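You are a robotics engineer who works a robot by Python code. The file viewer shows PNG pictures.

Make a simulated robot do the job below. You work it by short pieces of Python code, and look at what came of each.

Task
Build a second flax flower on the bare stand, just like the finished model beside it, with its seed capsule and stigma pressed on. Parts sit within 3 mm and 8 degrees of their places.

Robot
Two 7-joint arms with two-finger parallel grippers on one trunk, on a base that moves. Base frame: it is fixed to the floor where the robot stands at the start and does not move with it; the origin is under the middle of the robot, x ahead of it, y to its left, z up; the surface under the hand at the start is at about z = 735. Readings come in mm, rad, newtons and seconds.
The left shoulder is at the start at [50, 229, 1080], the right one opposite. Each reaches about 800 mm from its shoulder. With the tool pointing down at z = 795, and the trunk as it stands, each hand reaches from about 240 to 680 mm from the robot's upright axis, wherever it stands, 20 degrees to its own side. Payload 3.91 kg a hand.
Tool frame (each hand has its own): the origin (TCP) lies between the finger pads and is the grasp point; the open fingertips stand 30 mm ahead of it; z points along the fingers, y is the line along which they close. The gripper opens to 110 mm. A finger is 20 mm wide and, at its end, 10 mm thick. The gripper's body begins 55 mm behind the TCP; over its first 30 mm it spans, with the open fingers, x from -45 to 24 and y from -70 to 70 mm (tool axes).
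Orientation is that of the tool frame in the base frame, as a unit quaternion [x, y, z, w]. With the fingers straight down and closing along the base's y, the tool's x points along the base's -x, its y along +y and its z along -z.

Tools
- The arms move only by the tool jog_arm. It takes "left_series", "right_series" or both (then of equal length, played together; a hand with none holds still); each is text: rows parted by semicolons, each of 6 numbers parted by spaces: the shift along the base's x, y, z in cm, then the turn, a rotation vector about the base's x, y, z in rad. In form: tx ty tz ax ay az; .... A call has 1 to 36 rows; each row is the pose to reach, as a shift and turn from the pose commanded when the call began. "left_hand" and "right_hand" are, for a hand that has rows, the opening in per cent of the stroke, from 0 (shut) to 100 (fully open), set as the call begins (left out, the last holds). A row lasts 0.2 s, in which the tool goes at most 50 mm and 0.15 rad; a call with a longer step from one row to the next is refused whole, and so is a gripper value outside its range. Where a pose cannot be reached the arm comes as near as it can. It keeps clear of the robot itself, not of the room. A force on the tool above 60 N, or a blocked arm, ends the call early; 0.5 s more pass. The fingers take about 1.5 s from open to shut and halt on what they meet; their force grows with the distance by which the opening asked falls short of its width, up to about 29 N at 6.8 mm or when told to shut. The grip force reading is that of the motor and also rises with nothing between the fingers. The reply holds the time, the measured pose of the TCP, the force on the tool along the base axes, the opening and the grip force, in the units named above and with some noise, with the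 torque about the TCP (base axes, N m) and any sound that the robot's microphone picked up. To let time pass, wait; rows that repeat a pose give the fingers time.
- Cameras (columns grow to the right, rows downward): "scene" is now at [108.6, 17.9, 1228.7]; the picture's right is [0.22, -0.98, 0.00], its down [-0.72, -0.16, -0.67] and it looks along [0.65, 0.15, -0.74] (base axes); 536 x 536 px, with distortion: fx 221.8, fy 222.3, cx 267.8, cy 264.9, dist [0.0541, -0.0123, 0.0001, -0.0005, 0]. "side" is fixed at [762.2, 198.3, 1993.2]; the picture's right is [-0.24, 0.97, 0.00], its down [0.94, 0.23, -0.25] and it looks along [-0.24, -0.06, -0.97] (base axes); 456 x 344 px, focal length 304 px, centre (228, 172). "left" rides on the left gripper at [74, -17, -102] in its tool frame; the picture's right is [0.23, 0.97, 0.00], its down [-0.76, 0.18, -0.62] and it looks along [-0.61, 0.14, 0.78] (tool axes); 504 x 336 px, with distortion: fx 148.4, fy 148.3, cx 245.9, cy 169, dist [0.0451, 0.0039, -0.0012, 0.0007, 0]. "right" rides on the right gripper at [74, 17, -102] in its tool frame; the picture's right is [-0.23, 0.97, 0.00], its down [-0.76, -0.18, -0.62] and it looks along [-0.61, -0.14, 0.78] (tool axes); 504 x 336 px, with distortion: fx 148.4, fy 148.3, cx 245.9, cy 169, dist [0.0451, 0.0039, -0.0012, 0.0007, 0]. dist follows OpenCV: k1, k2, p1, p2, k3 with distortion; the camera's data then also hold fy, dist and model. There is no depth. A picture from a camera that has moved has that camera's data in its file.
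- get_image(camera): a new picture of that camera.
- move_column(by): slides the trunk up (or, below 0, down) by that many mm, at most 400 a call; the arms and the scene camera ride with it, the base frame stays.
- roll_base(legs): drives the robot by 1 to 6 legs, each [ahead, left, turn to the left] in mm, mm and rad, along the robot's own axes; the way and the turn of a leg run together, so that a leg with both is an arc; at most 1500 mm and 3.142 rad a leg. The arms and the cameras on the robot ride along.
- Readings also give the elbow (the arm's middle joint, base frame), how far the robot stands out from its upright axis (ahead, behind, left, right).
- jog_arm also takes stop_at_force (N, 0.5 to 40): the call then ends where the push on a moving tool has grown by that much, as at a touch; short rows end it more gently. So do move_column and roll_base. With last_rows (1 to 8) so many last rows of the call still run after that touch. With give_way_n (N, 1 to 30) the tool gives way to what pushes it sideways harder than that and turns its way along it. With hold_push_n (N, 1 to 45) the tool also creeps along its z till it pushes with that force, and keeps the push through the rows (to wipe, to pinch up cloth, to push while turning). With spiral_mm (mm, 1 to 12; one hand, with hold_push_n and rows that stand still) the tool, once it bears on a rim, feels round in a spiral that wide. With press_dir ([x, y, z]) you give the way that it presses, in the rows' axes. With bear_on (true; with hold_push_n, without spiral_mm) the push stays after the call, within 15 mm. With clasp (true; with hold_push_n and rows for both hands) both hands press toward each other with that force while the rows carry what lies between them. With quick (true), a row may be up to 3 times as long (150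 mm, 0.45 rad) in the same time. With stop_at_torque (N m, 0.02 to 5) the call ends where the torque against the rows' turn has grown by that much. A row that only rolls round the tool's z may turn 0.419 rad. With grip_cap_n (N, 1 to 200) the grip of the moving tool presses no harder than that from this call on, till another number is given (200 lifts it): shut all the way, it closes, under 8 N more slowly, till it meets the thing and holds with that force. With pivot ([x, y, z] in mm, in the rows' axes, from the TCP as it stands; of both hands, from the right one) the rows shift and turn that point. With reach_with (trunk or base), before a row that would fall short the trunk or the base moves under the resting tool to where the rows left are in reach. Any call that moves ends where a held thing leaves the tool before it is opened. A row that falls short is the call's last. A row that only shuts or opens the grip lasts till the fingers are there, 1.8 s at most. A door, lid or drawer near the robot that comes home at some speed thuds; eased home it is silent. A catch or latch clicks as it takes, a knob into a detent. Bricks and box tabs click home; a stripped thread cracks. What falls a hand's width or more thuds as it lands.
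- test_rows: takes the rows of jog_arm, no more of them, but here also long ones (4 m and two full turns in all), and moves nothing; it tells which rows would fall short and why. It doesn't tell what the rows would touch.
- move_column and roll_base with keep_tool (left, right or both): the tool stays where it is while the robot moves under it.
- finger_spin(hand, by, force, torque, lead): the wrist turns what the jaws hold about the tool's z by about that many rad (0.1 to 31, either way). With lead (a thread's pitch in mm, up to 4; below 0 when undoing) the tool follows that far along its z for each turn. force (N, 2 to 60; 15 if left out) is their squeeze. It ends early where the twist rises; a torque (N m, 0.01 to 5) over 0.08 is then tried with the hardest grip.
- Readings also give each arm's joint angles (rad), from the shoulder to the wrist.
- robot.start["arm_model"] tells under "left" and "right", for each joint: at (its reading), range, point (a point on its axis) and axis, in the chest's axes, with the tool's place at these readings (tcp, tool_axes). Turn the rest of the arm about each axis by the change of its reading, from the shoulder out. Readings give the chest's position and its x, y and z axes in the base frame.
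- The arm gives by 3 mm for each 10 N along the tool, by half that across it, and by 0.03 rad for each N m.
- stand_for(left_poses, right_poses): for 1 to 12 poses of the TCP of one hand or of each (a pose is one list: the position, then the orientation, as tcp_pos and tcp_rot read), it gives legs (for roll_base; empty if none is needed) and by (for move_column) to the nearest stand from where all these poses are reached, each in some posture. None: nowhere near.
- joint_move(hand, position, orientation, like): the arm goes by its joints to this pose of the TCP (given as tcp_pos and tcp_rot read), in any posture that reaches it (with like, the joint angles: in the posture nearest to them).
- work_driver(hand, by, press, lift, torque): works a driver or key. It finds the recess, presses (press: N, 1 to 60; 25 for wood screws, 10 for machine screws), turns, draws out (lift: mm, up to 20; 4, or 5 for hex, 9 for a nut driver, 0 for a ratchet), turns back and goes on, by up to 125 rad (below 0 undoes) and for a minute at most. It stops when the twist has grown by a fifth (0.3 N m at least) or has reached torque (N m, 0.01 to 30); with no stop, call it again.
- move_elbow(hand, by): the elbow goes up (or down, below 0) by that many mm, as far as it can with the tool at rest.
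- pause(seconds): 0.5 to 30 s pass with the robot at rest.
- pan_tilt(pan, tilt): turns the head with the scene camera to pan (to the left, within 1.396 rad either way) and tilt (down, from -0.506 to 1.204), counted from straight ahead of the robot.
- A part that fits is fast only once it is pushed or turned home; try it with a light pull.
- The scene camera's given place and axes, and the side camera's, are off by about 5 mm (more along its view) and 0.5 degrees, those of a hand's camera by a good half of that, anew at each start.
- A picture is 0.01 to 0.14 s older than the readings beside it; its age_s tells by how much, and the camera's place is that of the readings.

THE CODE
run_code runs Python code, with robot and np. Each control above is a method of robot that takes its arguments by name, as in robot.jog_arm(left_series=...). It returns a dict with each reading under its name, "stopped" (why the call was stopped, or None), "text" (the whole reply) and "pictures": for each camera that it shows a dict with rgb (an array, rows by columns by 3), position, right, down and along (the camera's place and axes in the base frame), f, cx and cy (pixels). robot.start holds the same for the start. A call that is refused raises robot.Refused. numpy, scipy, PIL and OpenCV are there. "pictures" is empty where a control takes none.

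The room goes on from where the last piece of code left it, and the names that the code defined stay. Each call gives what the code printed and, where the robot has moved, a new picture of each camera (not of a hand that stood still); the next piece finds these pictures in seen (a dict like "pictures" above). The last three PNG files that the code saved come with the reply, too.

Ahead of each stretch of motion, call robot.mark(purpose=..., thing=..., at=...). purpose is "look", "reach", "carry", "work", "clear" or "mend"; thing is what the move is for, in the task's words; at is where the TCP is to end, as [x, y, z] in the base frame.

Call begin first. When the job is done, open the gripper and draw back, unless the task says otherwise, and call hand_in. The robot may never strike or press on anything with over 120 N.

Request:
begin()

```text
The code runs in /workdir/runs/start0.
clock: 0.0
left_tcp_pos: [384.7, 394.1, 1009.1]
left_tcp_rot: [-0.001, 1.0, 0.0, 0.0]
left_contact_force: [0.7, 0.4, -0.8]
left_ft_torque: [0.01, 0.01, -0.02]
left_finger_gap: 110.1
left_grasp_force: 0.1
left_joint angles: [-0.3, 1.988, 0.419, 1.883, 1.976, -1.532, 0.456]
left_elbow: [107.5, 510.7, 1201.8]
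right_tcp_pos: [476.7, -59.9, 1076.0]
right_tcp_rot: [-0.001, 1.0, 0.0, 0.0]
right_contact_force: [-0.9, -0.3, -0.4]
right_ft_torque: [0.0, -0.01, -0.01]
right_finger_gap: 109.8
right_grasp_force: 0.1
right_joint angles: [1.745, 0.29, -1.215, 1.382, -1.47, 1.997, -1.995]
right_elbow: [348.4, -299.3, 1137.3]
trunk travel left (down, up): [-300.0, 203.0]
robot x, y, heading: [-1.2, 3.4, 0.002]
stands out: [522.0, 295.0, 580.0, 370.0]
chest position: [0.9, 0.6, 1079.9]
chest axes: [[1.0, 0.0, 0.0], [0.0, 1.0, 0.0], [0.0, 0.0, 1.0]]
head pan, tilt: [0.222, 0.836]
at 0 s; pictures: scene, right, left, side
```

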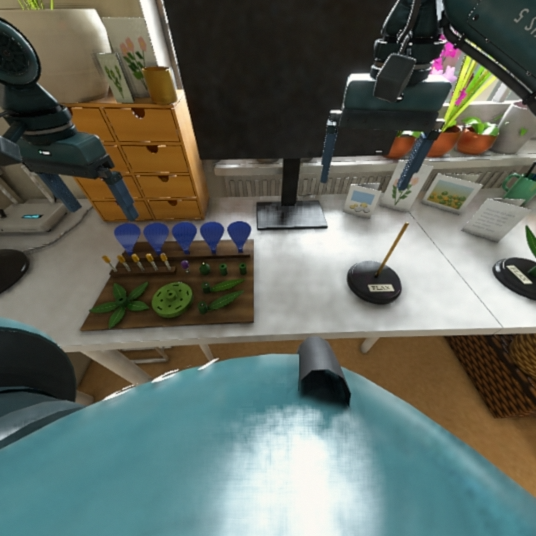

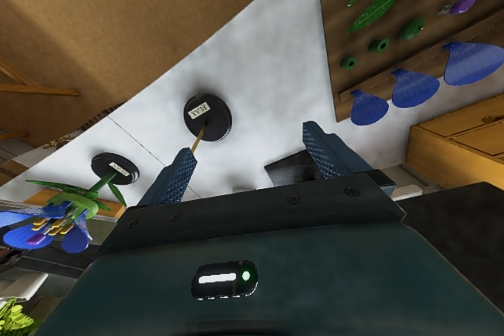

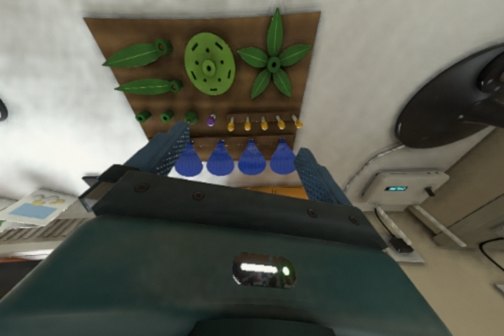

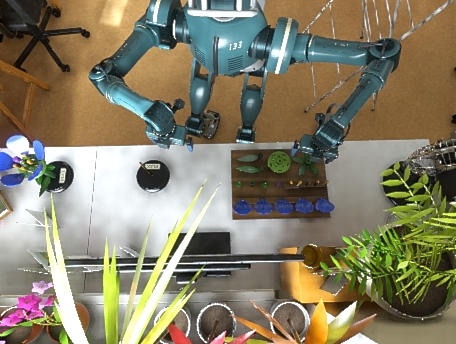

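```python
import numpy as np, cv2, json
from PIL import Image
print(robot.start.keys())
P=robot.start['pictures']
for k,v in P.items():
    print(k,{a:(b if a!='rgb' else b.shape) for a,b in v.items()})
def crop(p,x0,y0,x1,y1,s,name,grid=True):
    im=p['rgb'] if isinstance(p,dict) else p
    c=im[y0:y1,x0:x1]
    c=cv2.resize(c,None,fx=s,fy=s,interpolation=cv2.INTER_CUBIC)
    c=np.ascontiguousarray(c)
    if grid:
        st=10 if s>=6 else 20
        for x in range((x0//st+1)*st,x1,st):
            X=int((x-x0+0.5)*s); cv2.line(c,(X,0),(X,6),(255,0,0),1); cv2.putText(c,str(x),(X-12,18),0,0.35,(255,0,0),1)
        for y in range((y0//st+1)*st,y1,st):
            Y=int((y-y0+0.5)*s); cv2.line(c,(0,Y),(6,Y),(255,0,0),1); cv2.putText(c,str(y),(8,Y+4),0,0.35,(255,0,0),1)
    Image.fromarray(c).save(name)
crop(P['scene'],70,205,270,345,6,'a.png')
crop(P['left'],70,0,330,190,5,'b.png')
crop(P['right'],0,80,250,270,5,'c.png')
print(robot.start['arm_model'])
```

```text
dict_keys(['stopped', 'text', 'clock', 'left_tcp_pos', 'left_tcp_rot', 'left_contact_force', 'left_ft_torque', 'left_finger_gap', 'left_grasp_force', 'left_joint angles', 'left_elbow', 'right_tcp_pos', 'right_tcp_rot', 'right_contact_force', 'right_ft_torque', 'right_finger_gap', 'right_grasp_force', 'right_joint angles', 'right_elbow', 'trunk travel left (down, up)', 'robot x, y, heading', 'stands out', 'chest position', 'chest axes', 'head pan, tilt', 'pictures', 'arm_model'])
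scene {'position': array([ 108.6,   17.9, 1228.7]), 'right': array([ 0.2199, -0.9755,  0.    ]), 'down': array([-0.7235, -0.1631, -0.6708]), 'along': array([ 0.6543,  0.1475, -0.7417]), 'f': 221.8, 'cx': 267.8, 'cy': 264.9, 'fy': 222.3, 'dist': array([ 0.0541, -0.0123,  0.0001, -0.0005,  0.    ]), 'model': 'radial', 'age_s': 0.047, 'rgb': (536, 536, 3)}
right {'position': array([ 403.9,  -42.4, 1177.3]), 'right': array([ 2.277e-01,  9.737e-01, -2.000e-04]), 'down': array([ 0.7613, -0.1779,  0.6234]), 'along': array([ 0.607 , -0.1421, -0.7818]), 'f': 148.4, 'cx': 245.9, 'cy': 169.0, 'fy': 148.3, 'dist': array([ 0.0451,  0.0039, -0.0012,  0.0007,  0.    ]), 'model': 'radial', 'age_s': 0.049, 'rgb': (336, 504, 3)}
left {'position': array([ 310.9,  378.1, 1109.4]), 'right': array([-0.2272,  0.9738,  0.001 ]), 'down': array([0.7612, 0.177 , 0.6238]), 'along': array([ 0.6074,  0.1425, -0.7815]), 'f': 148.4, 'cx': 245.9, 'cy': 169.0, 'fy': 148.3, 'dist': array([ 0.0451,  0.0039, -0.0012,  0.0007,  0.    ]), 'model': 'radial', 'age_s': 0.04, 'rgb': (336, 504, 3)}
side {'position': array([ 762.2,  198.3, 1993.2]), 'right': array([-0.2416,  0.9704,  0.    ]), 'down': array([ 0.939 ,  0.2338, -0.2521]), 'along': array([-0.2447, -0.0609, -0.9677]), 'f': 304.5, 'cx': 228.0, 'cy': 172.0, 'age_s': 0.043, 'rgb': (344, 456, 3)}
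{'left': {'at': [-0.30089, 1.98793, 0.41905, 1.88356, 1.97589, -1.53222, 0.45501], 'range': [[-1.15192, 2.96706], [-0.40143, 2.56563], [-2.56563, 2.56563], [0.03491, 2.51327], [-2.86234, 2.86234], [-2.00713, 2.00713], [-3.00197, 3.00197]], 'point': [[50.0, 164.6, 0.0], [50.0, 229.0, 0.0], [61.2, 314.0, 36.0], [106.9, 509.1, 121.7], [201.4, 483.4, 125.8], [384.6, 394.0, 118.0], [384.6, 394.0, 63.0]], 'axis': [[0.0, -1.0, 0.0], [0.9551, 0.0, -0.2964], [-0.1201, -0.9142, -0.387], [0.1412, 0.3701, -0.9182], [-0.898, 0.4382, 0.0386], [-0.4386, -0.8987, -0.0004], [-0.0002, -0.0003, 1.0]], 'slides': [False, False, False, False, False, False, False], 'tcp': [384.7, 394.1, -72.0], 'tool_axes': [[-1.0, -0.001, -0.0002], [-0.001, 1.0, 0.0003], [0.0002, 0.0003, -1.0]]}, 'right': {'at': [1.74603, 0.28903, -1.21527, 1.38317, -1.47027, 1.99718, -1.99509], 'range': [[-1.15192, 2.96706], [-0.40143, 2.56563], [-2.56563, 2.56563], [0.03491, 2.51327], [-2.86234, 2.86234], [-2.00713, 2.00713], [-3.00197, 3.00197]], 'point': [[50.0, -164.6, 0.0], [50.0, -229.0, 0.0], [137.8, -255.5, 15.5], [346.6, -299.4, 59.6], [400.4, -228.7, 101.2], [476.9, -59.5, 185.6], [476.9, -59.5, 130.6]], 'axis': [[0.0, -1.0, 0.0], [0.1744, 0.0, -0.9847], [0.9438, -0.285, 0.1671], [-0.2612, -0.3337, 0.9058], [0.3749, 0.8296, 0.4137], [-0.9112, 0.4119, -0.0002], [0.0002, 0.0001, -1.0]], 'slides': [False, False, False, False, False, False, False], 'tcp': [476.9, -59.4, -4.4], 'tool_axes': [[-1.0, 0.0002, -0.0002], [0.0002, 1.0, 0.0001], [0.0002, 0.0001, -1.0]]}}
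at 0 s; pictures: a.png, b.png, c.png
```

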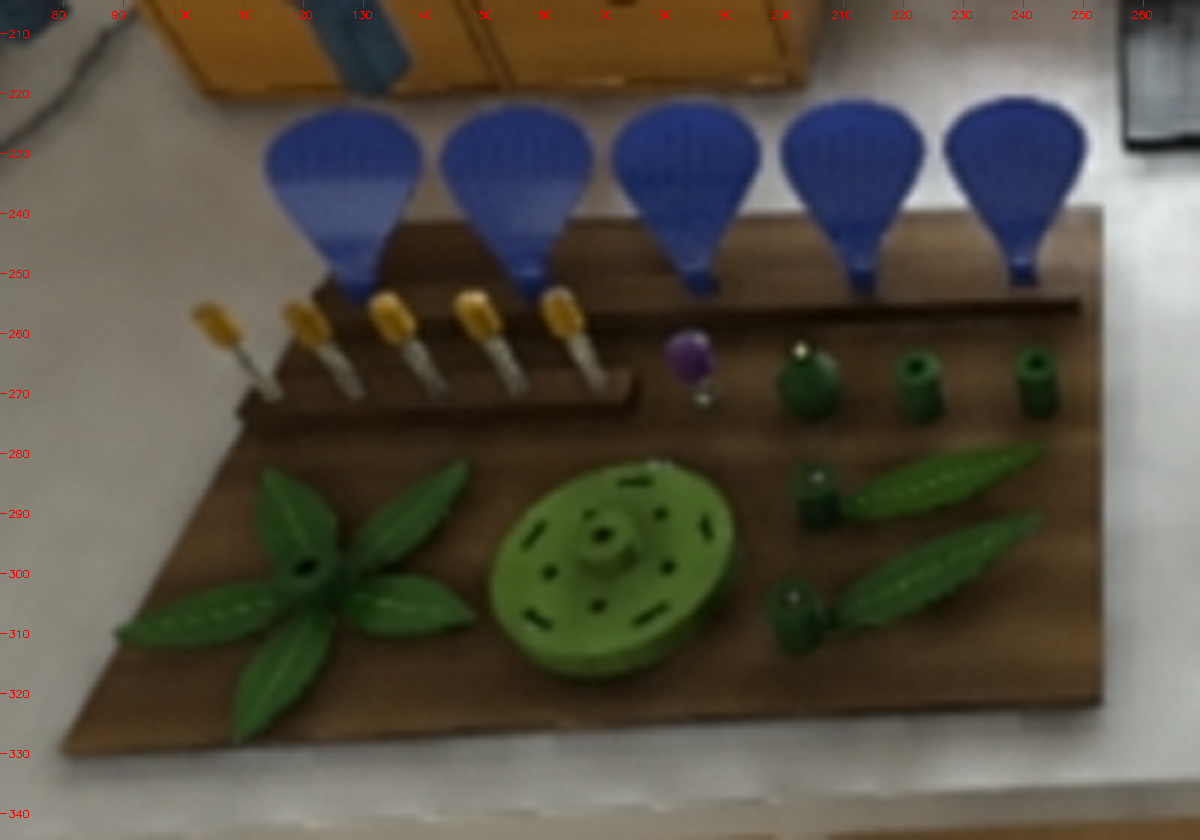

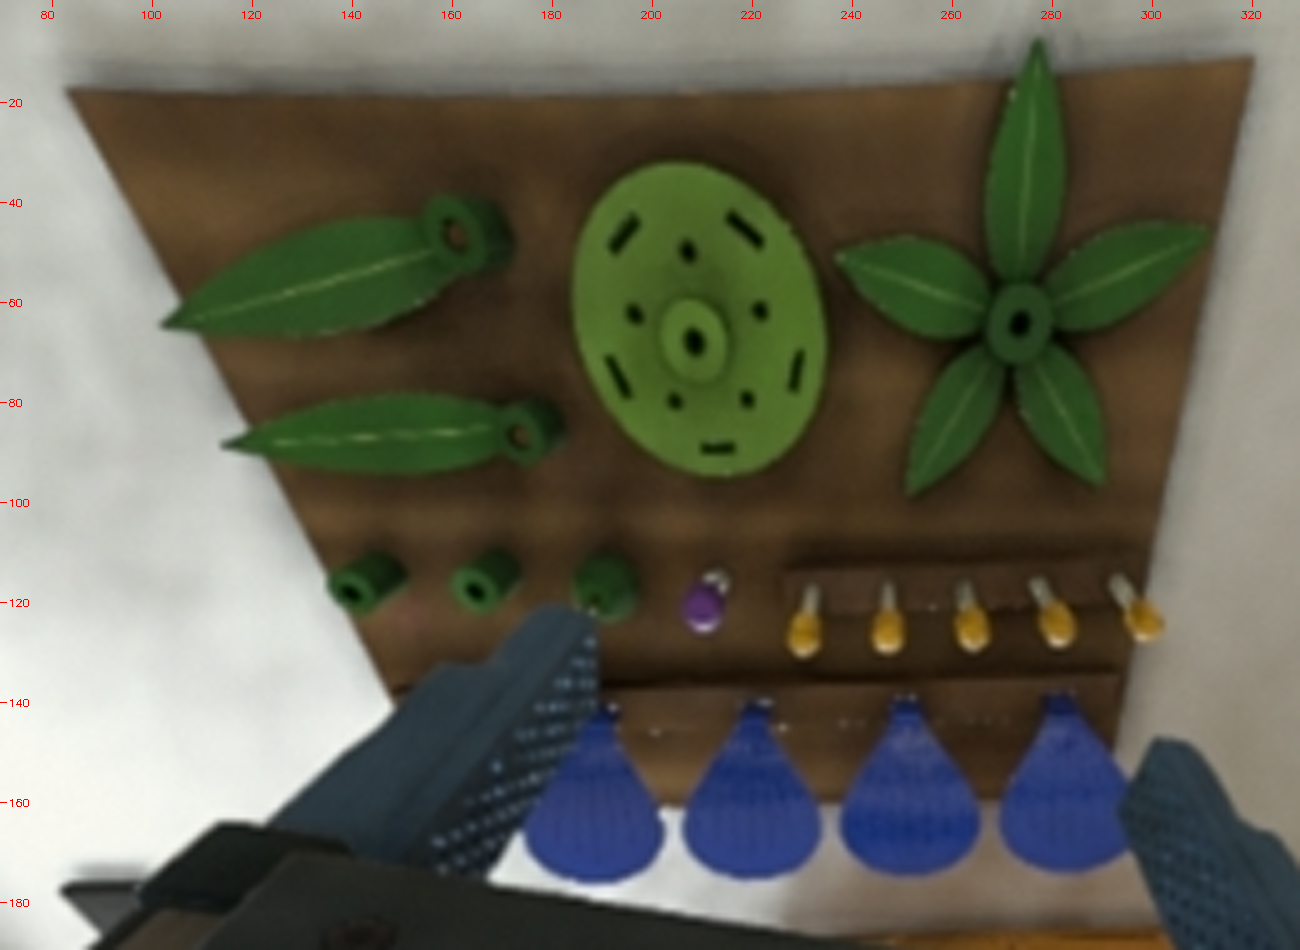

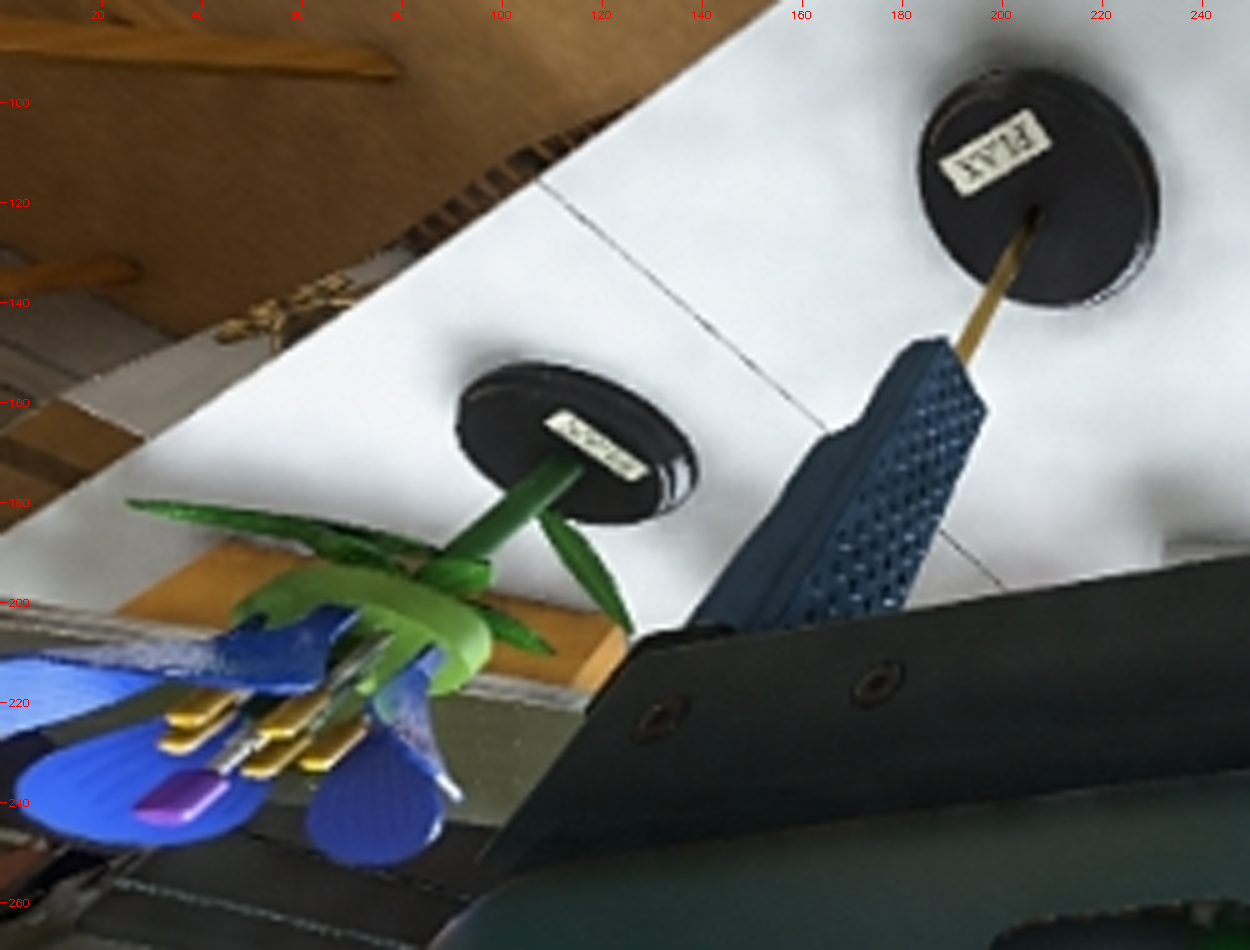

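```python
from scipy.spatial.transform import Rotation as Rot
from scipy.optimize import least_squares
def camK(p):
    K=np.array([[p['f'],0,p['cx']],[0,p.get('fy',p['f']),p['cy']],[0,0,1.]])
    d=np.array(p.get('dist',np.zeros(5)),float)
    return K,d
def camR(p):
    R=np.array([p['right'],p['down'],p['along']],float)
    U,S,Vt=np.linalg.svd(R); return U@Vt
def ray(p,u,v):
    K,d=camK(p)
    xy=cv2.undistortPointsIter(np.array([[[u,v]]],float),K,d,None,None,(3,100,1e-9))[0,0]
    r=camR(p).T@np.array([xy[0],xy[1],1.]); return np.array(p['position'],float),r/np.linalg.norm(r)
def atz(p,u,v,z):
    o,r=ray(p,u,v); return o+r*(z-o[2])/r[2]
def proj(p,X):
    X=np.atleast_2d(np.array(X,float)); K,d=camK(p)
    c=(X-np.array(p['position']))@camR(p).T
    x=c[:,0]/c[:,2]; y=c[:,1]/c[:,2]; r2=x*x+y*y
    k=1+d[0]*r2+d[1]*r2**2+d[4]*r2**3
    xd=x*k+2*d[2]*x*y+d[3]*(r2+2*x*x); yd=y*k+d[2]*(r2+2*y*y)+2*d[3]*x*y
    return np.c_[K[0,0]*xd+K[0,2],K[1,1]*yd+K[1,2]]
def tri(obs):
    A=np.zeros((3,3));b=np.zeros(3);L=[]
    for p,u,v in obs:
        o,r=ray(p,u,v);M=np.eye(3)-np.outer(r,r);A+=M;b+=M@o;L.append((o,M))
    X=np.linalg.solve(A,b)
    return X,[round(float(np.linalg.norm(M@(X-o))),1) for o,M in L]
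np.set_printoptions(precision=2,suppress=True,linewidth=150)
S0,L0,R0,D0=P['scene'],P['left'],P['right'],P['side']
pts={'tray near-left':((80.5,330),(320,11)),'tray near-right':((253,321.5),(83,17)),
'calyx top':((120.5,298.7),(273.5,64)),'disc hub':((169.7,293.5),(208.5,67.7)),
'sleeve1':((242.3,264.7),(140,117.7)),'sleeve2':((222,265.5),(165,117.5)),'leafA':((202,303),(160.5,46)),'leafB':((205.5,283.5),(173.5,86.5)),
'leafAtip':((243,290.5),(102,64.5)),'leafBtip':((244,278.5),(114,88.5)),'stamen1':((163,255),(230.3,127.5)),'stamen5':((104.5,257),(298.5,124.5)),'stigma':((184,262),(210,122)),'capsule':((203,263),(188,121))}
for k,(a,b) in pts.items(): print(k,*tri([(S0,*a),(L0,*b)]))
crop(D0,0,110,200,240,6,'a.png'); crop(S0,330,200,536,330,6,'b.png');crop(D0,215,130,350,240,8,'c.png')
```

```text
tray near-left [246.26 485.   746.59] [3.1, 3.1]
tray near-right [347.42 109.61 744.84] [3.2, 3.2]
calyx top [325.34 431.18 771.35] [3.4, 3.4]
disc hub [356.77 317.66 782.34] [3.5, 3.5]
sleeve1 [486.54 176.5  777.14] [4.6, 4.6]
sleeve2 [472.05 229.36 777.47] [4.1, 4.1]
leafA [349.94 235.31 775.32] [5.6, 5.6]
leafB [406.45 250.58 774.24] [5.2, 5.2]
leafAtip [397.18 145.7  790.71] [3.4, 3.4]
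leafBtip [431.19 153.35 792.53] [3.6, 3.6]
stamen1 [444.61 373.98 813.33] [3.8, 3.8]
stamen5 [404.38 506.97 817.94] [2.7, 2.7]
stigma [453.82 328.13 787.74] [3.8, 3.8]
capsule [465.14 279.95 783.1 ] [3.9, 3.9]
at 0 s; pictures: a.png, b.png, c.png
```

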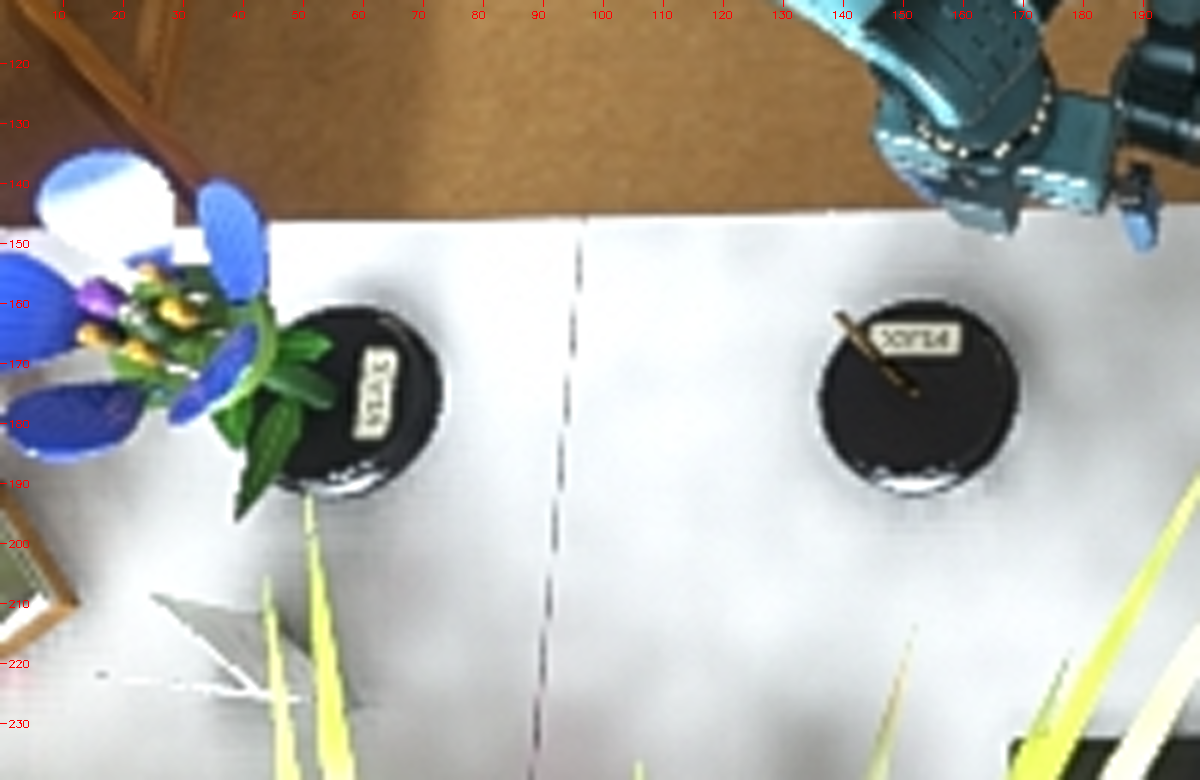

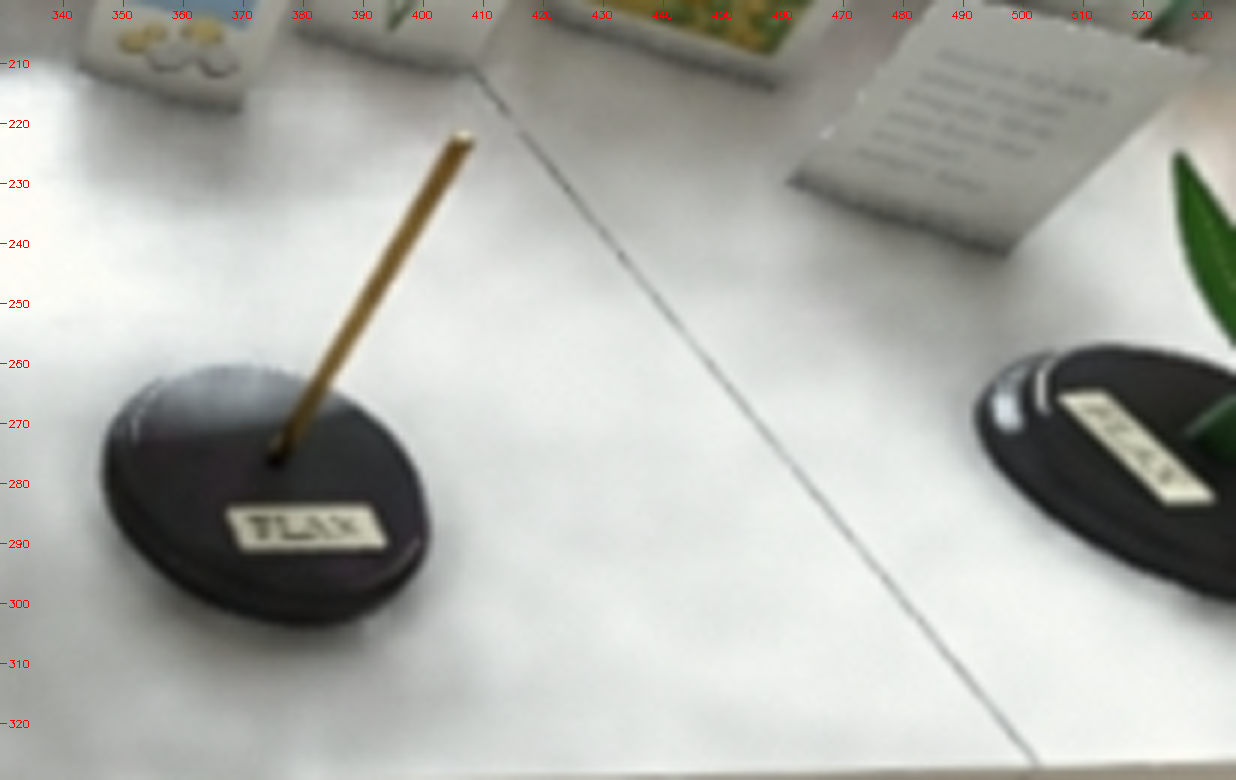

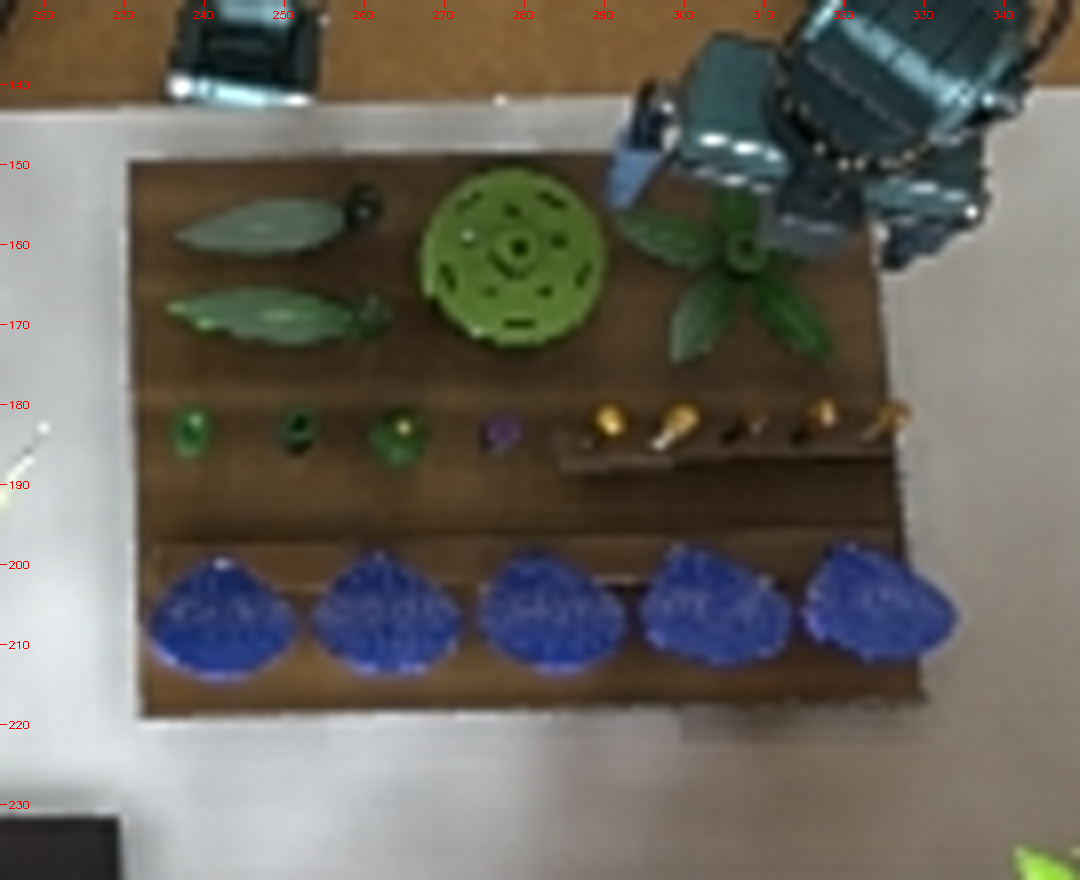

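```python
print(tri([(S0,376,275.5),(R0,206.5,122.5),(D0,152,175)]))
print(tri([(S0,407,222.5),(D0,139.5,161.5)]))
print(atz(D0,57,176,750),atz(R0,114,173,750),atz(S0,531,272,750))
print(tri([(R0,32,240),(D0,15,158.5)]))
robot.mark(purpose="look",thing="finished model",at=[476.7,-59.9,1076.0])
r=robot.pan_tilt(pan=-0.85,tilt=0.62)
print(r['text'])
S1=robot.get_image(camera='scene')
print(S1.keys())
```

```text
(array([ 538.64, -182.4 ,  767.9 ]), [4.2, 6.1, 2.4])
(array([ 536.95, -181.57,  944.37]), [3.8, 3.8])
[ 638.45 -573.44  750.  ] [ 645.09 -592.21  750.  ] [ 662.35 -586.77  750.  ]
(array([ 638.44, -588.13,  991.53]), [1.2, 1.2])
clock: 1.7
left_tcp_pos: [384.7, 394.1, 1009.1]
left_tcp_rot: [-0.001, 1.0, 0.0, 0.0]
left_contact_force: [1.0, -1.3, 0.1]
left_ft_torque: [-0.03, 0.01, -0.01]
left_finger_gap: 110.1
left_grasp_force: 0.1
left_joint angles: [-0.3, 1.988, 0.419, 1.883, 1.976, -1.532, 0.456]
left_elbow: [107.5, 510.7, 1201.8]
right_tcp_pos: [476.7, -59.9, 1075.9]
right_tcp_rot: [-0.001, 1.0, 0.0, 0.0]
right_contact_force: [1.0, 0.0, 0.5]
right_ft_torque: [0.05, 0.0, -0.01]
right_finger_gap: 109.8
right_grasp_force: 0.1
right_joint angles: [1.745, 0.29, -1.215, 1.382, -1.47, 1.997, -1.995]
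right_elbow: [348.4, -299.3, 1137.3]
trunk travel left (down, up): [-300.0, 203.0]
robot x, y, heading: [-1.2, 3.4, 0.002]
stands out: [522.0, 295.0, 580.0, 370.0]
chest position: [0.9, 0.6, 1079.9]
chest axes: [[1.0, 0.0, 0.0], [0.0, 1.0, 0.0], [0.0, 0.0, 1.0]]
head pan, tilt: [-0.85, 0.621]
dict_keys(['stopped', 'text', 'taken', 'pictures'])
at 2 s; pictures: scene, side
```

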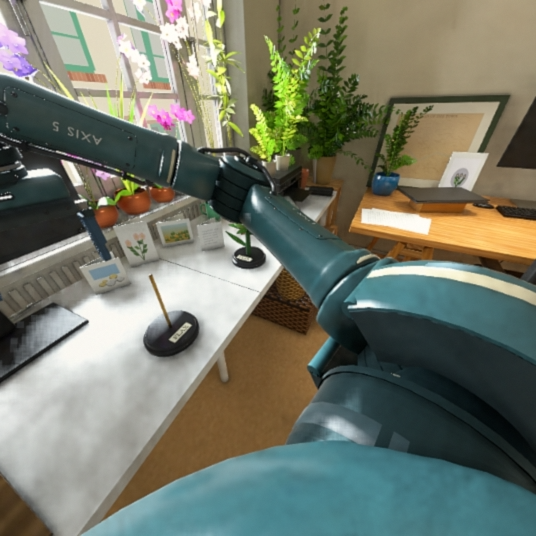

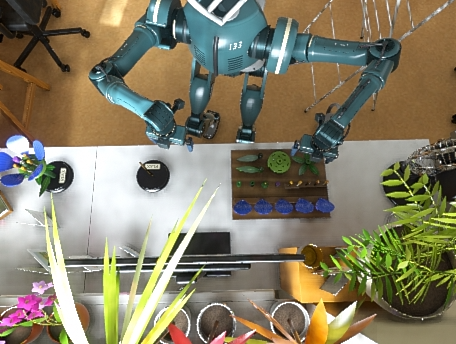

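```python
S1=S1['pictures']['scene']
for k,obs in {'p2 base':[(S0,213.3,252.5),(L0,190.5,141)],'p3 base':[(S0,186.5,253),(L0,221,140.5)],'p5 base':[(S0,130,254),(L0,281.5,138.5)],
 'p2 top':[(S0,211.5,221),(L0,189,176),(D0,263,213.7)],'p3 top':[(S0,184,221.3),(L0,220,175),(D0,284.5,213.5)],'p5 top':[(S0,126,222.5),(L0,284,174),(D0,326,212)],
 'p3 left':[(S0,171.5,230.5),(L0,234,164),(D0,292.5,206.5)],'p3 right':[(S0,196.3,230),(L0,206,164),(D0,274.3,206.5)],
 'st1 base':[(S0,169,269),(L0,232,117)],'st5 base':[(S0,115.5,271),(L0,292.5,115)],'stig base':[(S0,186.5,271),(L0,213,115)]}.items():
    X,e=tri(obs); print(k,X,e,'uv',X[0]*.966+X[1]*.259,-X[0]*.259+X[1]*.966)
AM=robot.start['arm_model']
def fk(hand,q,allp=False):
    m=AM[hand];R=np.eye(3);t=np.zeros(3);pts=[]
    for i in range(7):
        a=np.array(m['axis'][i],float);a/=np.linalg.norm(a);p=np.array(m['point'][i],float)
        pts.append(R@p+t)
        Ri=Rot.from_rotvec(a*(q[i]-m['at'][i])).as_matrix()
        t=t+R@(p-Ri@p);R=R@Ri
    T=R@np.array(m['tcp'])+t; RT=R@np.array(m['tool_axes']).T
    return (T,RT,np.array(pts)) if allp else (T,RT)
print(fk('left',robot.start['left_joint angles']))
print(fk('left',np.zeros(7),True)); print(fk('right',np.zeros(7),True))
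crop(S1,190,180,300,290,10,'a.png'); crop(S0,300,0,500,210,5,'b.png'); crop(D0,60,0,420,180,3,'c.png')
```

```text
p2 base [527.28 279.33 762.7 ] [4.0, 4.0] uv 581.700888007616 133.27166158721002
p3 base [508.22 355.6  762.06] [4.4, 4.4] uv 583.0410893427025 211.88056170023327
p5 base [462.87 502.87 770.72] [4.0, 4.0] uv 577.3789834975141 365.88450480792386
p2 top [592.76 295.24 825.4 ] [4.2, 4.8, 1.9] uv 649.0757837527298 131.68081641127563
p3 top [572.33 372.84 825.43] [4.3, 5.7, 2.2] uv 649.4378440652964 211.92515613246314
p5 top [528.98 527.45 827.03] [3.2, 3.7, 1.3] uv 647.6005267613025 372.5085093501709
p3 left [537.57 399.9  814.03] [4.4, 4.7, 1.0] uv 622.8695857825397 247.0758398364088
p3 right [554.45 331.63 814.13] [5.2, 5.5, 0.8] uv 621.4892122238768 176.7519485371569
st1 base [440.55 373.19 763.21] [3.7, 3.7] uv 522.222138696181 246.39810103281042
st5 base [404.01 507.51 763.92] [3.1, 3.1] uv 521.716776018396 385.62138428076076
stig base [449.58 328.69 755.22] [4.1, 4.1] uv 519.4286170820099 201.07549432197462
(array([384.89, 394.2 , -71.64]), array([[-1., -0.,  0.],
       [-0.,  1.,  0.],
       [-0.,  0., -1.]]))
(array([  50.23,  229.02, -799.97]), array([[-1., -0.,  0.],
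       [-0.,  1., -0.],
       [-0., -0., -1.]]), array([[  50.  ,  164.6 ,    0.  ],
       [  50.  ,  229.  ,    0.  ],
       [  50.02,  229.03,  -92.99],
       [  70.01,  229.07, -310.01],
       [  50.07,  229.01, -405.98],
       [  50.14,  229.  , -609.97],
       [  50.14,  228.98, -664.97]]))
(array([  49.88, -229.  , -799.98]), array([[-1.,  0., -0.],
       [ 0.,  1., -0.],
       [ 0., -0., -1.]]), array([[  50.  , -164.6 ,    0.  ],
       [  50.  , -229.  ,    0.  ],
       [  49.96, -228.99,  -93.01],
       [  69.94, -229.06, -309.97],
       [  49.92, -229.1 , -406.  ],
       [  49.91, -229.07, -609.98],
       [  49.91, -229.08, -664.98]]))
at 2 s; pictures: a.png, b.png, c.png
```

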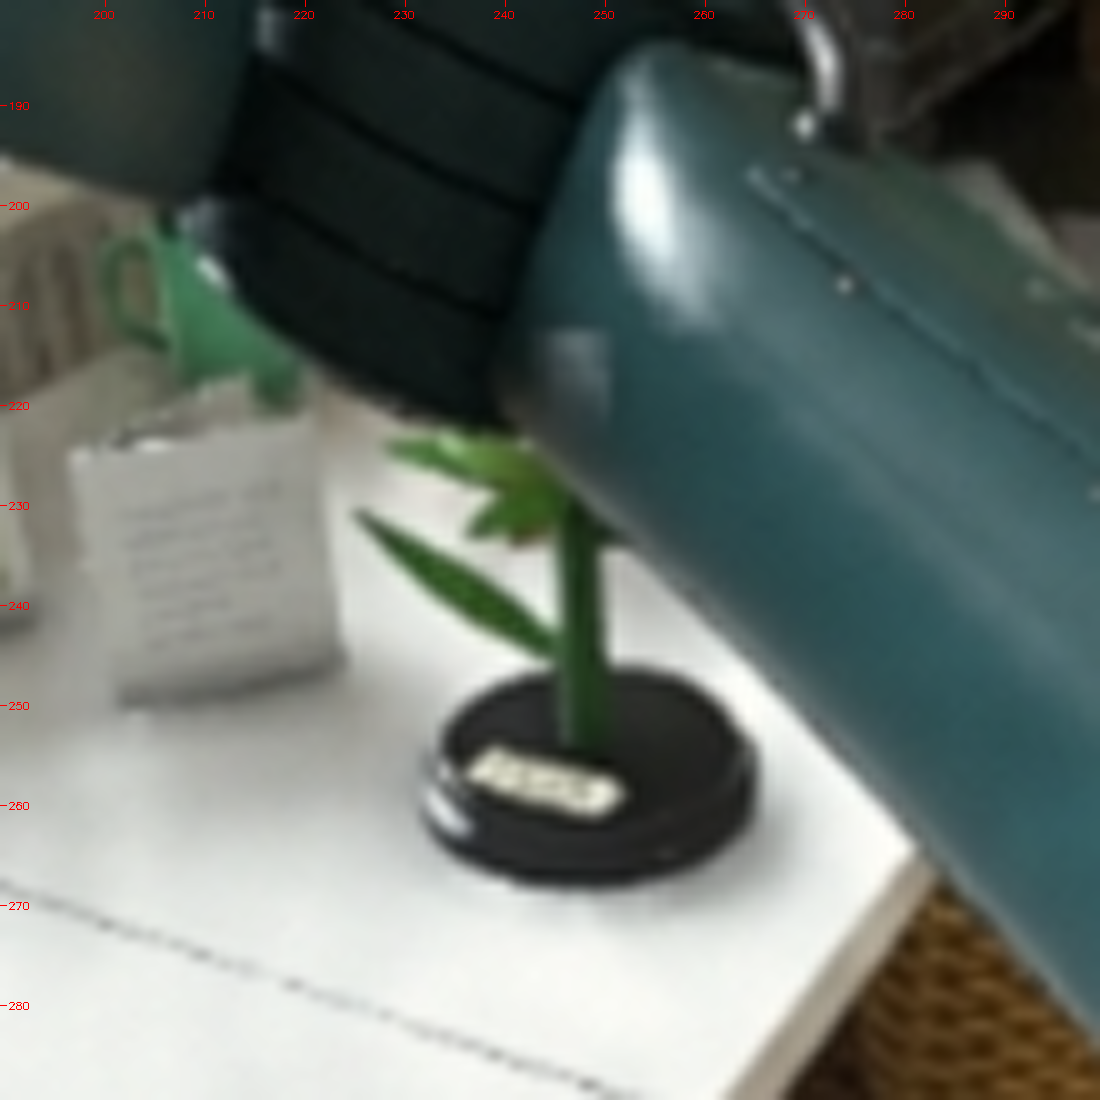

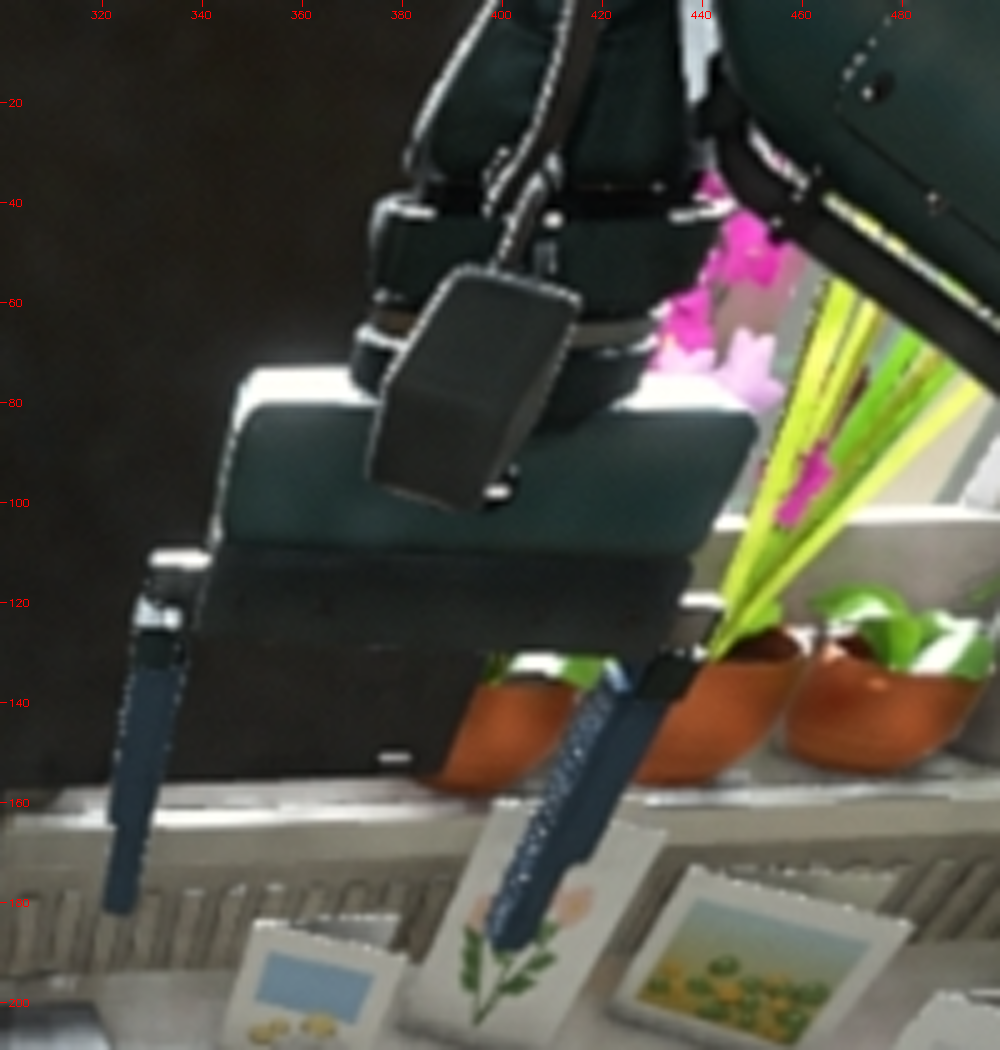

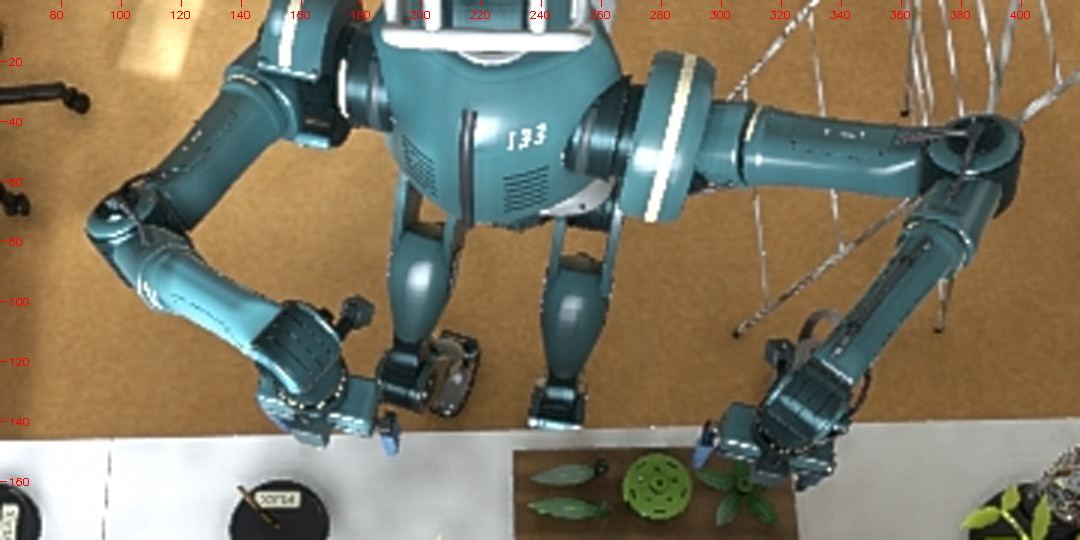

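```python
Mc,e=tri([(R0,113.5,173),(S1,248,252),(S0,532,271.5)]);print('model foot',Mc,e)
T,e=tri([(S1,225,230.5),(D0,39.5,196),(S0,526,224.5),(R0,126,206)]);print('leaf low tip',T,e,np.degrees(np.arctan2(*(T-Mc)[[1,0]])),np.linalg.norm((T-Mc)[:2]))
for z in (840,860,880,900):
    T=atz(R0,25,180,z);print(z,T,np.degrees(np.arctan2(*(T-Mc)[[1,0]])),np.linalg.norm((T-Mc)[:2]))
def az(v): return np.degrees(np.arctan2(v[1],v[0]))
z=762
print('model label',az(atz(D0,62.7,167.7,z)-atz(D0,61.3,182.5,z))+90, az(atz(S0,526.5,283,z)-atz(S0,510,265,z))-90,az(atz(R0,110,163,z)-atz(R0,128,174,z))-90)
print('stand label',az(atz(D0,144.5,166,z)-atz(D0,160,166,z))-90, az(atz(S0,392.7,287,z)-atz(S0,368.8,287.5,z))-90,az(atz(R0,190,115.5,z)-atz(R0,208,105,z))-90)
for nm,pp in dict(legL=(245,141),legR=(195,135)).items():
    print(nm,[atz(D0,*pp,z) for z in (100,200,300)])
print('chest front',[atz(D0,215,75,z) for z in (900,1000,1100)])
print('edge',atz(D0,97,145.5,735),atz(D0,330,141.5,735))
crop(S0,40,320,536,440,3,'a.png');crop(S1,100,250,340,460,4,'b.png')
```

```text
model foot [ 632.29 -562.25  778.35] [3.7, 8.2, 6.1]
leaf low tip [ 736.62 -547.94  844.17] [4.4, 2.1, 6.7, 6.4] 7.811442756025517 105.3092600943353
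840 [ 564.01 -718.42  840.  ] -113.61453456981933 170.4412355788119
860 [ 554.52 -678.34  860.  ] -123.81959695203122 139.7271242610349
880 [ 545.02 -638.25  880.  ] -138.9462968771674 115.71893061033008
900 [ 535.53 -598.17  900.  ] -159.63507943665712 103.2076534354463
model label -73.40409354518852 -260.5069907271908 -248.61266530227837
stand label -166.01881787929412 -165.47303551195364 -165.92684042717187
legL [array([ 51.25, 136.94, 100.  ]), array([ 88.81, 140.18, 200.  ]), array([126.36, 143.42, 300.  ])]
legR [array([  90.25, -194.61,  100.  ]), array([ 125.75, -173.86,  200.  ]), array([ 161.24, -153.11,  300.  ])]
chest front [array([104.97, -19.52, 900.  ]), array([ 165.09,    0.41, 1000.  ]), array([ 225.21,   20.33, 1100.  ])]
edge [ 466.26 -465.18  735.  ] [201.94 519.69 735.  ]
at 2 s; pictures: a.png, b.png
```

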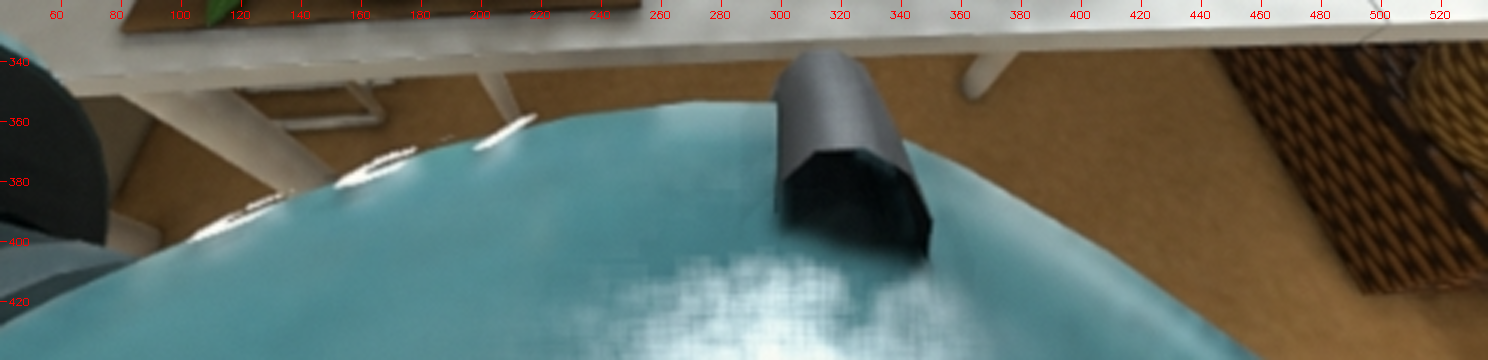

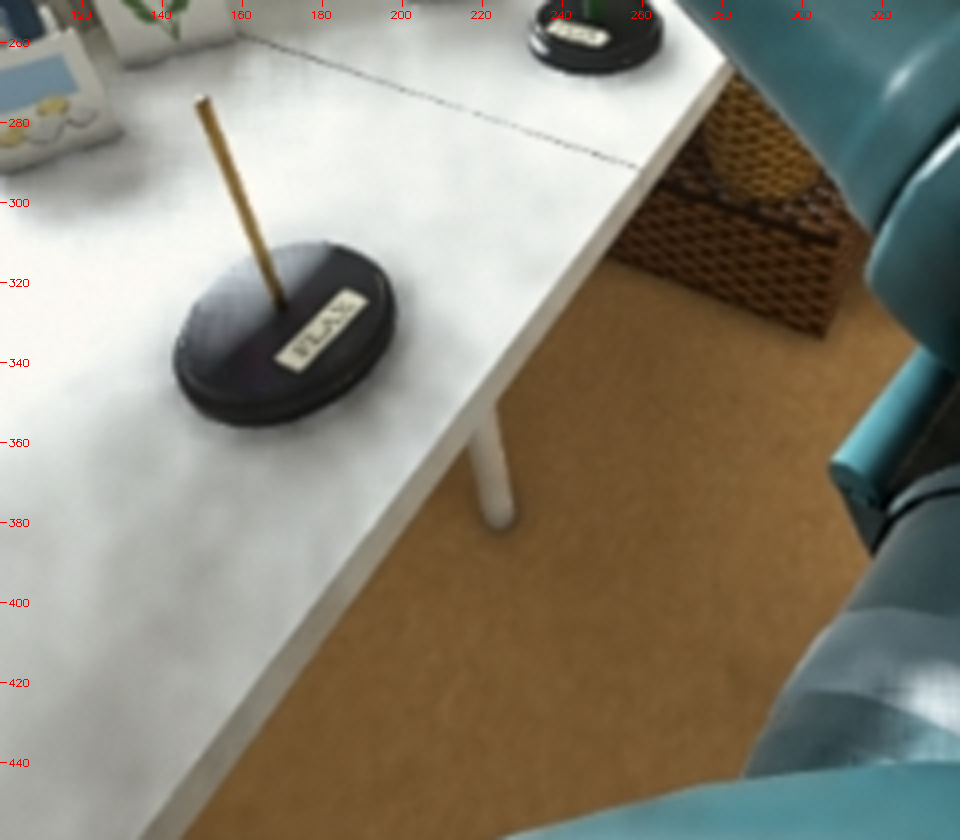

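```python
TH=np.radians(15.0)
U=np.array([np.cos(TH),np.sin(TH),0]);V=np.array([-np.sin(TH),np.cos(TH),0]);Z=np.array([0,0,1.])
def uv(u,v,z): return u*U+v*V+z*Z
def touv(X): X=np.array(X); return np.array([X@U,X@V,X[...,2]]).T
def Rz(a): return Rot.from_euler('z',a,degrees=True).as_matrix()
RD=np.diag([-1.,1,-1])
def ori(a,t=0):
    # a: table-frame heading of -x_tool (deg); t>0: fingers tilt toward a (camera low), t<0 camera on top
    return Rz(a+np.degrees(TH))@Rot.from_euler('y',-t,degrees=True).as_matrix()@RD
LIM=np.array(AM['left']['range'])
def jac(hand,q):
    m=AM[hand];R=np.eye(3);t=np.zeros(3);ps=[];ax=[]
    for i in range(7):
        a=np.array(m['axis'][i],float);a/=np.linalg.norm(a);p=np.array(m['point'][i],float)
        ps.append(R@p+t);ax.append(R@a)
        Ri=cv2.Rodrigues(a*(q[i]-m['at'][i]))[0]
        t=t+R@(p-Ri@p);R=R@Ri
    T=R@np.array(m['tcp'])+t; RT=R@np.array(m['tool_axes']).T
    ps=np.array(ps);ax=np.array(ax)
    return T,RT,np.vstack([np.cross(ax,T-ps).T,ax.T*200]),ps
def ik(hand,T,R,q0,it=60,marg=0.05):
    q=np.array(q0,float)
    for _ in range(it):
        t,r,J,ps=jac(hand,q)
        e=np.r_[T-t,200*Rot.from_matrix(R@r.T).as_rotvec()]
        if np.linalg.norm(e)<0.5: return q,True,ps
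        dq=J.T@np.linalg.solve(J@J.T+100*np.eye(6),e)
        dq*=min(1,0.4/np.abs(dq).max())
        q=np.clip(q+dq,LIM[:,0]+marg,LIM[:,1]-marg)
    return q,False,ps
def chestclear(ps):
    pts=np.vstack([np.linspace(ps[2],ps[3],6)[2:],np.linspace(ps[3],ps[5],7)])
    return (np.hypot(pts[:,0]/170,pts[:,1]/165).min()-1)*170-50
rng=np.random.default_rng(0)
def best(hand,Tw,Rw,base,n=14):
    x,y,h,zc=base;Rb=Rz(h);T=Rb.T@(Tw-np.array([x,y,zc]));R=Rb.T@Rw
    out=None
    for k in range(n):
        q0=np.array([rng.uniform(0,2.2),rng.uniform(0,1.8),rng.uniform(-1.6,.6),rng.uniform(.6,2),rng.uniform(-2,2),rng.uniform(-1.5,1.5),rng.uniform(-2,2)])
        q,ok,ps=ik(hand,T,R,q0)
        if ok:
            m=min(np.minimum(q-LIM[:,0],LIM[:,1]-q).min(),chestclear(ps)/100)
            if out is None or m>out[0]: out=(m,q,ps[3])
    return out
def gp(u,v,z,a,t,d=20):
    R=ori(a,t);return uv(u,v,z)-d*R[:,2],R
su,sv=472,-315
poses={'sl pick':gp(516,99,765,0,42),'sl top':gp(su,sv,965,0,42),'sl low':gp(su,sv,780,0,42),
'lf pick T':gp(399,136,765,45,-48),'lf top T':gp(su,sv,965,225,-48),'lf low T':gp(su,sv,810,225,-48),
'lf pick B':gp(399,136,765,-135,42),'lf top B':gp(su,sv,965,45,42),'lf low B':gp(su,sv,810,45,42),
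'calyx':gp(426,332,765,0,0),'pet1':gp(622,52,814,0,0),'pet5':gp(622,372,814,0,0),'st5':gp(522,386,810,0,0),'top':gp(su,sv,1030,-50,0)}
for k in range(5):
    a=72*k;poses['pf%d'%a]=gp(su+76*np.cos(np.radians(a)),sv+76*np.sin(np.radians(a)),1000,a,0)
import time;t0=time.time()
for base in [(70,-108,-15,1080)]:
    for k,(T,R) in poses.items():
        o=best('left',T,R,base);print(k,None if o is None else (round(o[0],2),o[1],o[2]))
print(time.time()-t0)
```

```text
sl pick (np.float64(0.06), array([-0.44,  0.02,  0.61,  2.45,  0.22, -1.35,  0.1 ]), array([ -66.54,  245.43, -287.5 ]))
sl top (np.float64(0.27), array([ 1.94,  0.2 , -1.79,  1.88, -1.88,  1.74, -0.99]), array([338.55, 272.29, 106.6 ]))
sl low (np.float64(0.35), array([ 1.51,  0.15, -1.97,  1.78, -2.3 ,  1.65, -0.85]), array([358.27, 256.02, -27.27]))
lf pick T (np.float64(0.7), array([ 1.06,  1.82, -1.79,  1.81, -0.77,  1.27, -2.28]), array([ -2.2 , 534.24,  24.56]))
lf top T (np.float64(0.05), array([ 1.98, -0.14, -2.  ,  1.33, -1.46,  1.96,  2.58]), array([332.41, 168.71, 114.51]))
lf low T (np.float64(0.08), array([ 1.55, -0.15, -1.99,  1.24,  1.33, -1.93, -0.46]), array([353.81, 165.81, -14.35]))
lf pick B (np.float64(0.61), array([ 0.44,  1.87, -1.29,  1.9 , -0.69,  1.07,  0.8 ]), array([ 23.3 , 530.56,  69.65]))
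lf top B (np.float64(0.05), array([ 1.94, -0.06, -1.91,  1.36, -1.49,  1.96, -0.56]), array([339.54, 191.37, 106.08]))
lf low B (np.float64(0.17), array([ 1.6 , -0.1 , -1.99,  1.3 , -1.74,  1.83, -0.45]), array([356.9, 180.9,  -0.2]))
calyx (np.float64(0.37), array([ 0.51,  2.2 , -1.58,  1.94,  1.99, -0.56,  0.03]), array([-31.27, 491.79, 144.35]))
pet1 (np.float64(0.59), array([ 1.48,  1.36, -1.64,  1.72, -1.61,  1.42, -2.26]), array([132.9 , 528.25,  -8.88]))
pet5 (np.float64(0.78), array([ 0.35,  1.78, -0.91,  1.14,  2.01, -1.18, -0.12]), array([ 44.34, 535.4 ,  50.88]))
st5 (np.float64(0.7), array([ 1.66,  0.6 ,  1.79,  1.52, -1.66, -1.31, -1.58]), array([293.63, 421.06,  16.2 ]))
top (np.float64(0.37), array([ 2.36,  0.19, -2.2 ,  1.44,  2.41, -1.36,  0.55]), array([275.17, 272.43, 209.55]))
pf0 (np.float64(0.27), array([ 1.83,  0.32, -1.57,  1.22,  1.78, -1.73,  1.43]), array([340.  , 308.78,  77.68]))
pf72 (np.float64(0.29), array([ 1.88,  0.58, -1.57,  1.67, -1.29,  1.71, -0.24]), array([307.85, 381.48,  82.27]))
pf144 (np.float64(0.42), array([ 2.41,  0.32, -2.14,  1.82, -0.81,  1.23,  1.02]), array([257.41, 310.19, 216.55]))
pf216 (np.float64(0.54), array([ 2.12,  0.14, -1.87,  1.46, -1.  ,  1.44,  2.36]), array([316.88, 253.1 , 157.15]))
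pf288 (np.float64(0.11), array([ 1.66,  0.06, -1.25,  1.07,  1.5 , -1.9 ,  0.28]), array([358.66, 228.94,  35.07]))
9.314248323440552
at 2 s; pictures: none, as the robot has not moved
```

```python
for h in ('left','right'):
    T,R,J,ps=jac(h,np.zeros(7));print(h,(J[3:]/200).T.round(2).tolist())
```

```text
left [[0.0, -1.0, 0.0], [1.0, 0.0, -0.0], [0.0, -0.0, 1.0], [0.0, -1.0, -0.0], [-0.0, 0.0, 1.0], [0.0, -1.0, 0.0], [-0.0, 0.0, 1.0]]
right [[0.0, -1.0, 0.0], [-1.0, 0.0, -0.0], [0.0, 0.0, -1.0], [-0.0, -1.0, 0.0], [-0.0, -0.0, -1.0], [-0.0, -1.0, -0.0], [-0.0, -0.0, -1.0]]
at 2 s; pictures: none, as the robot has not moved
```

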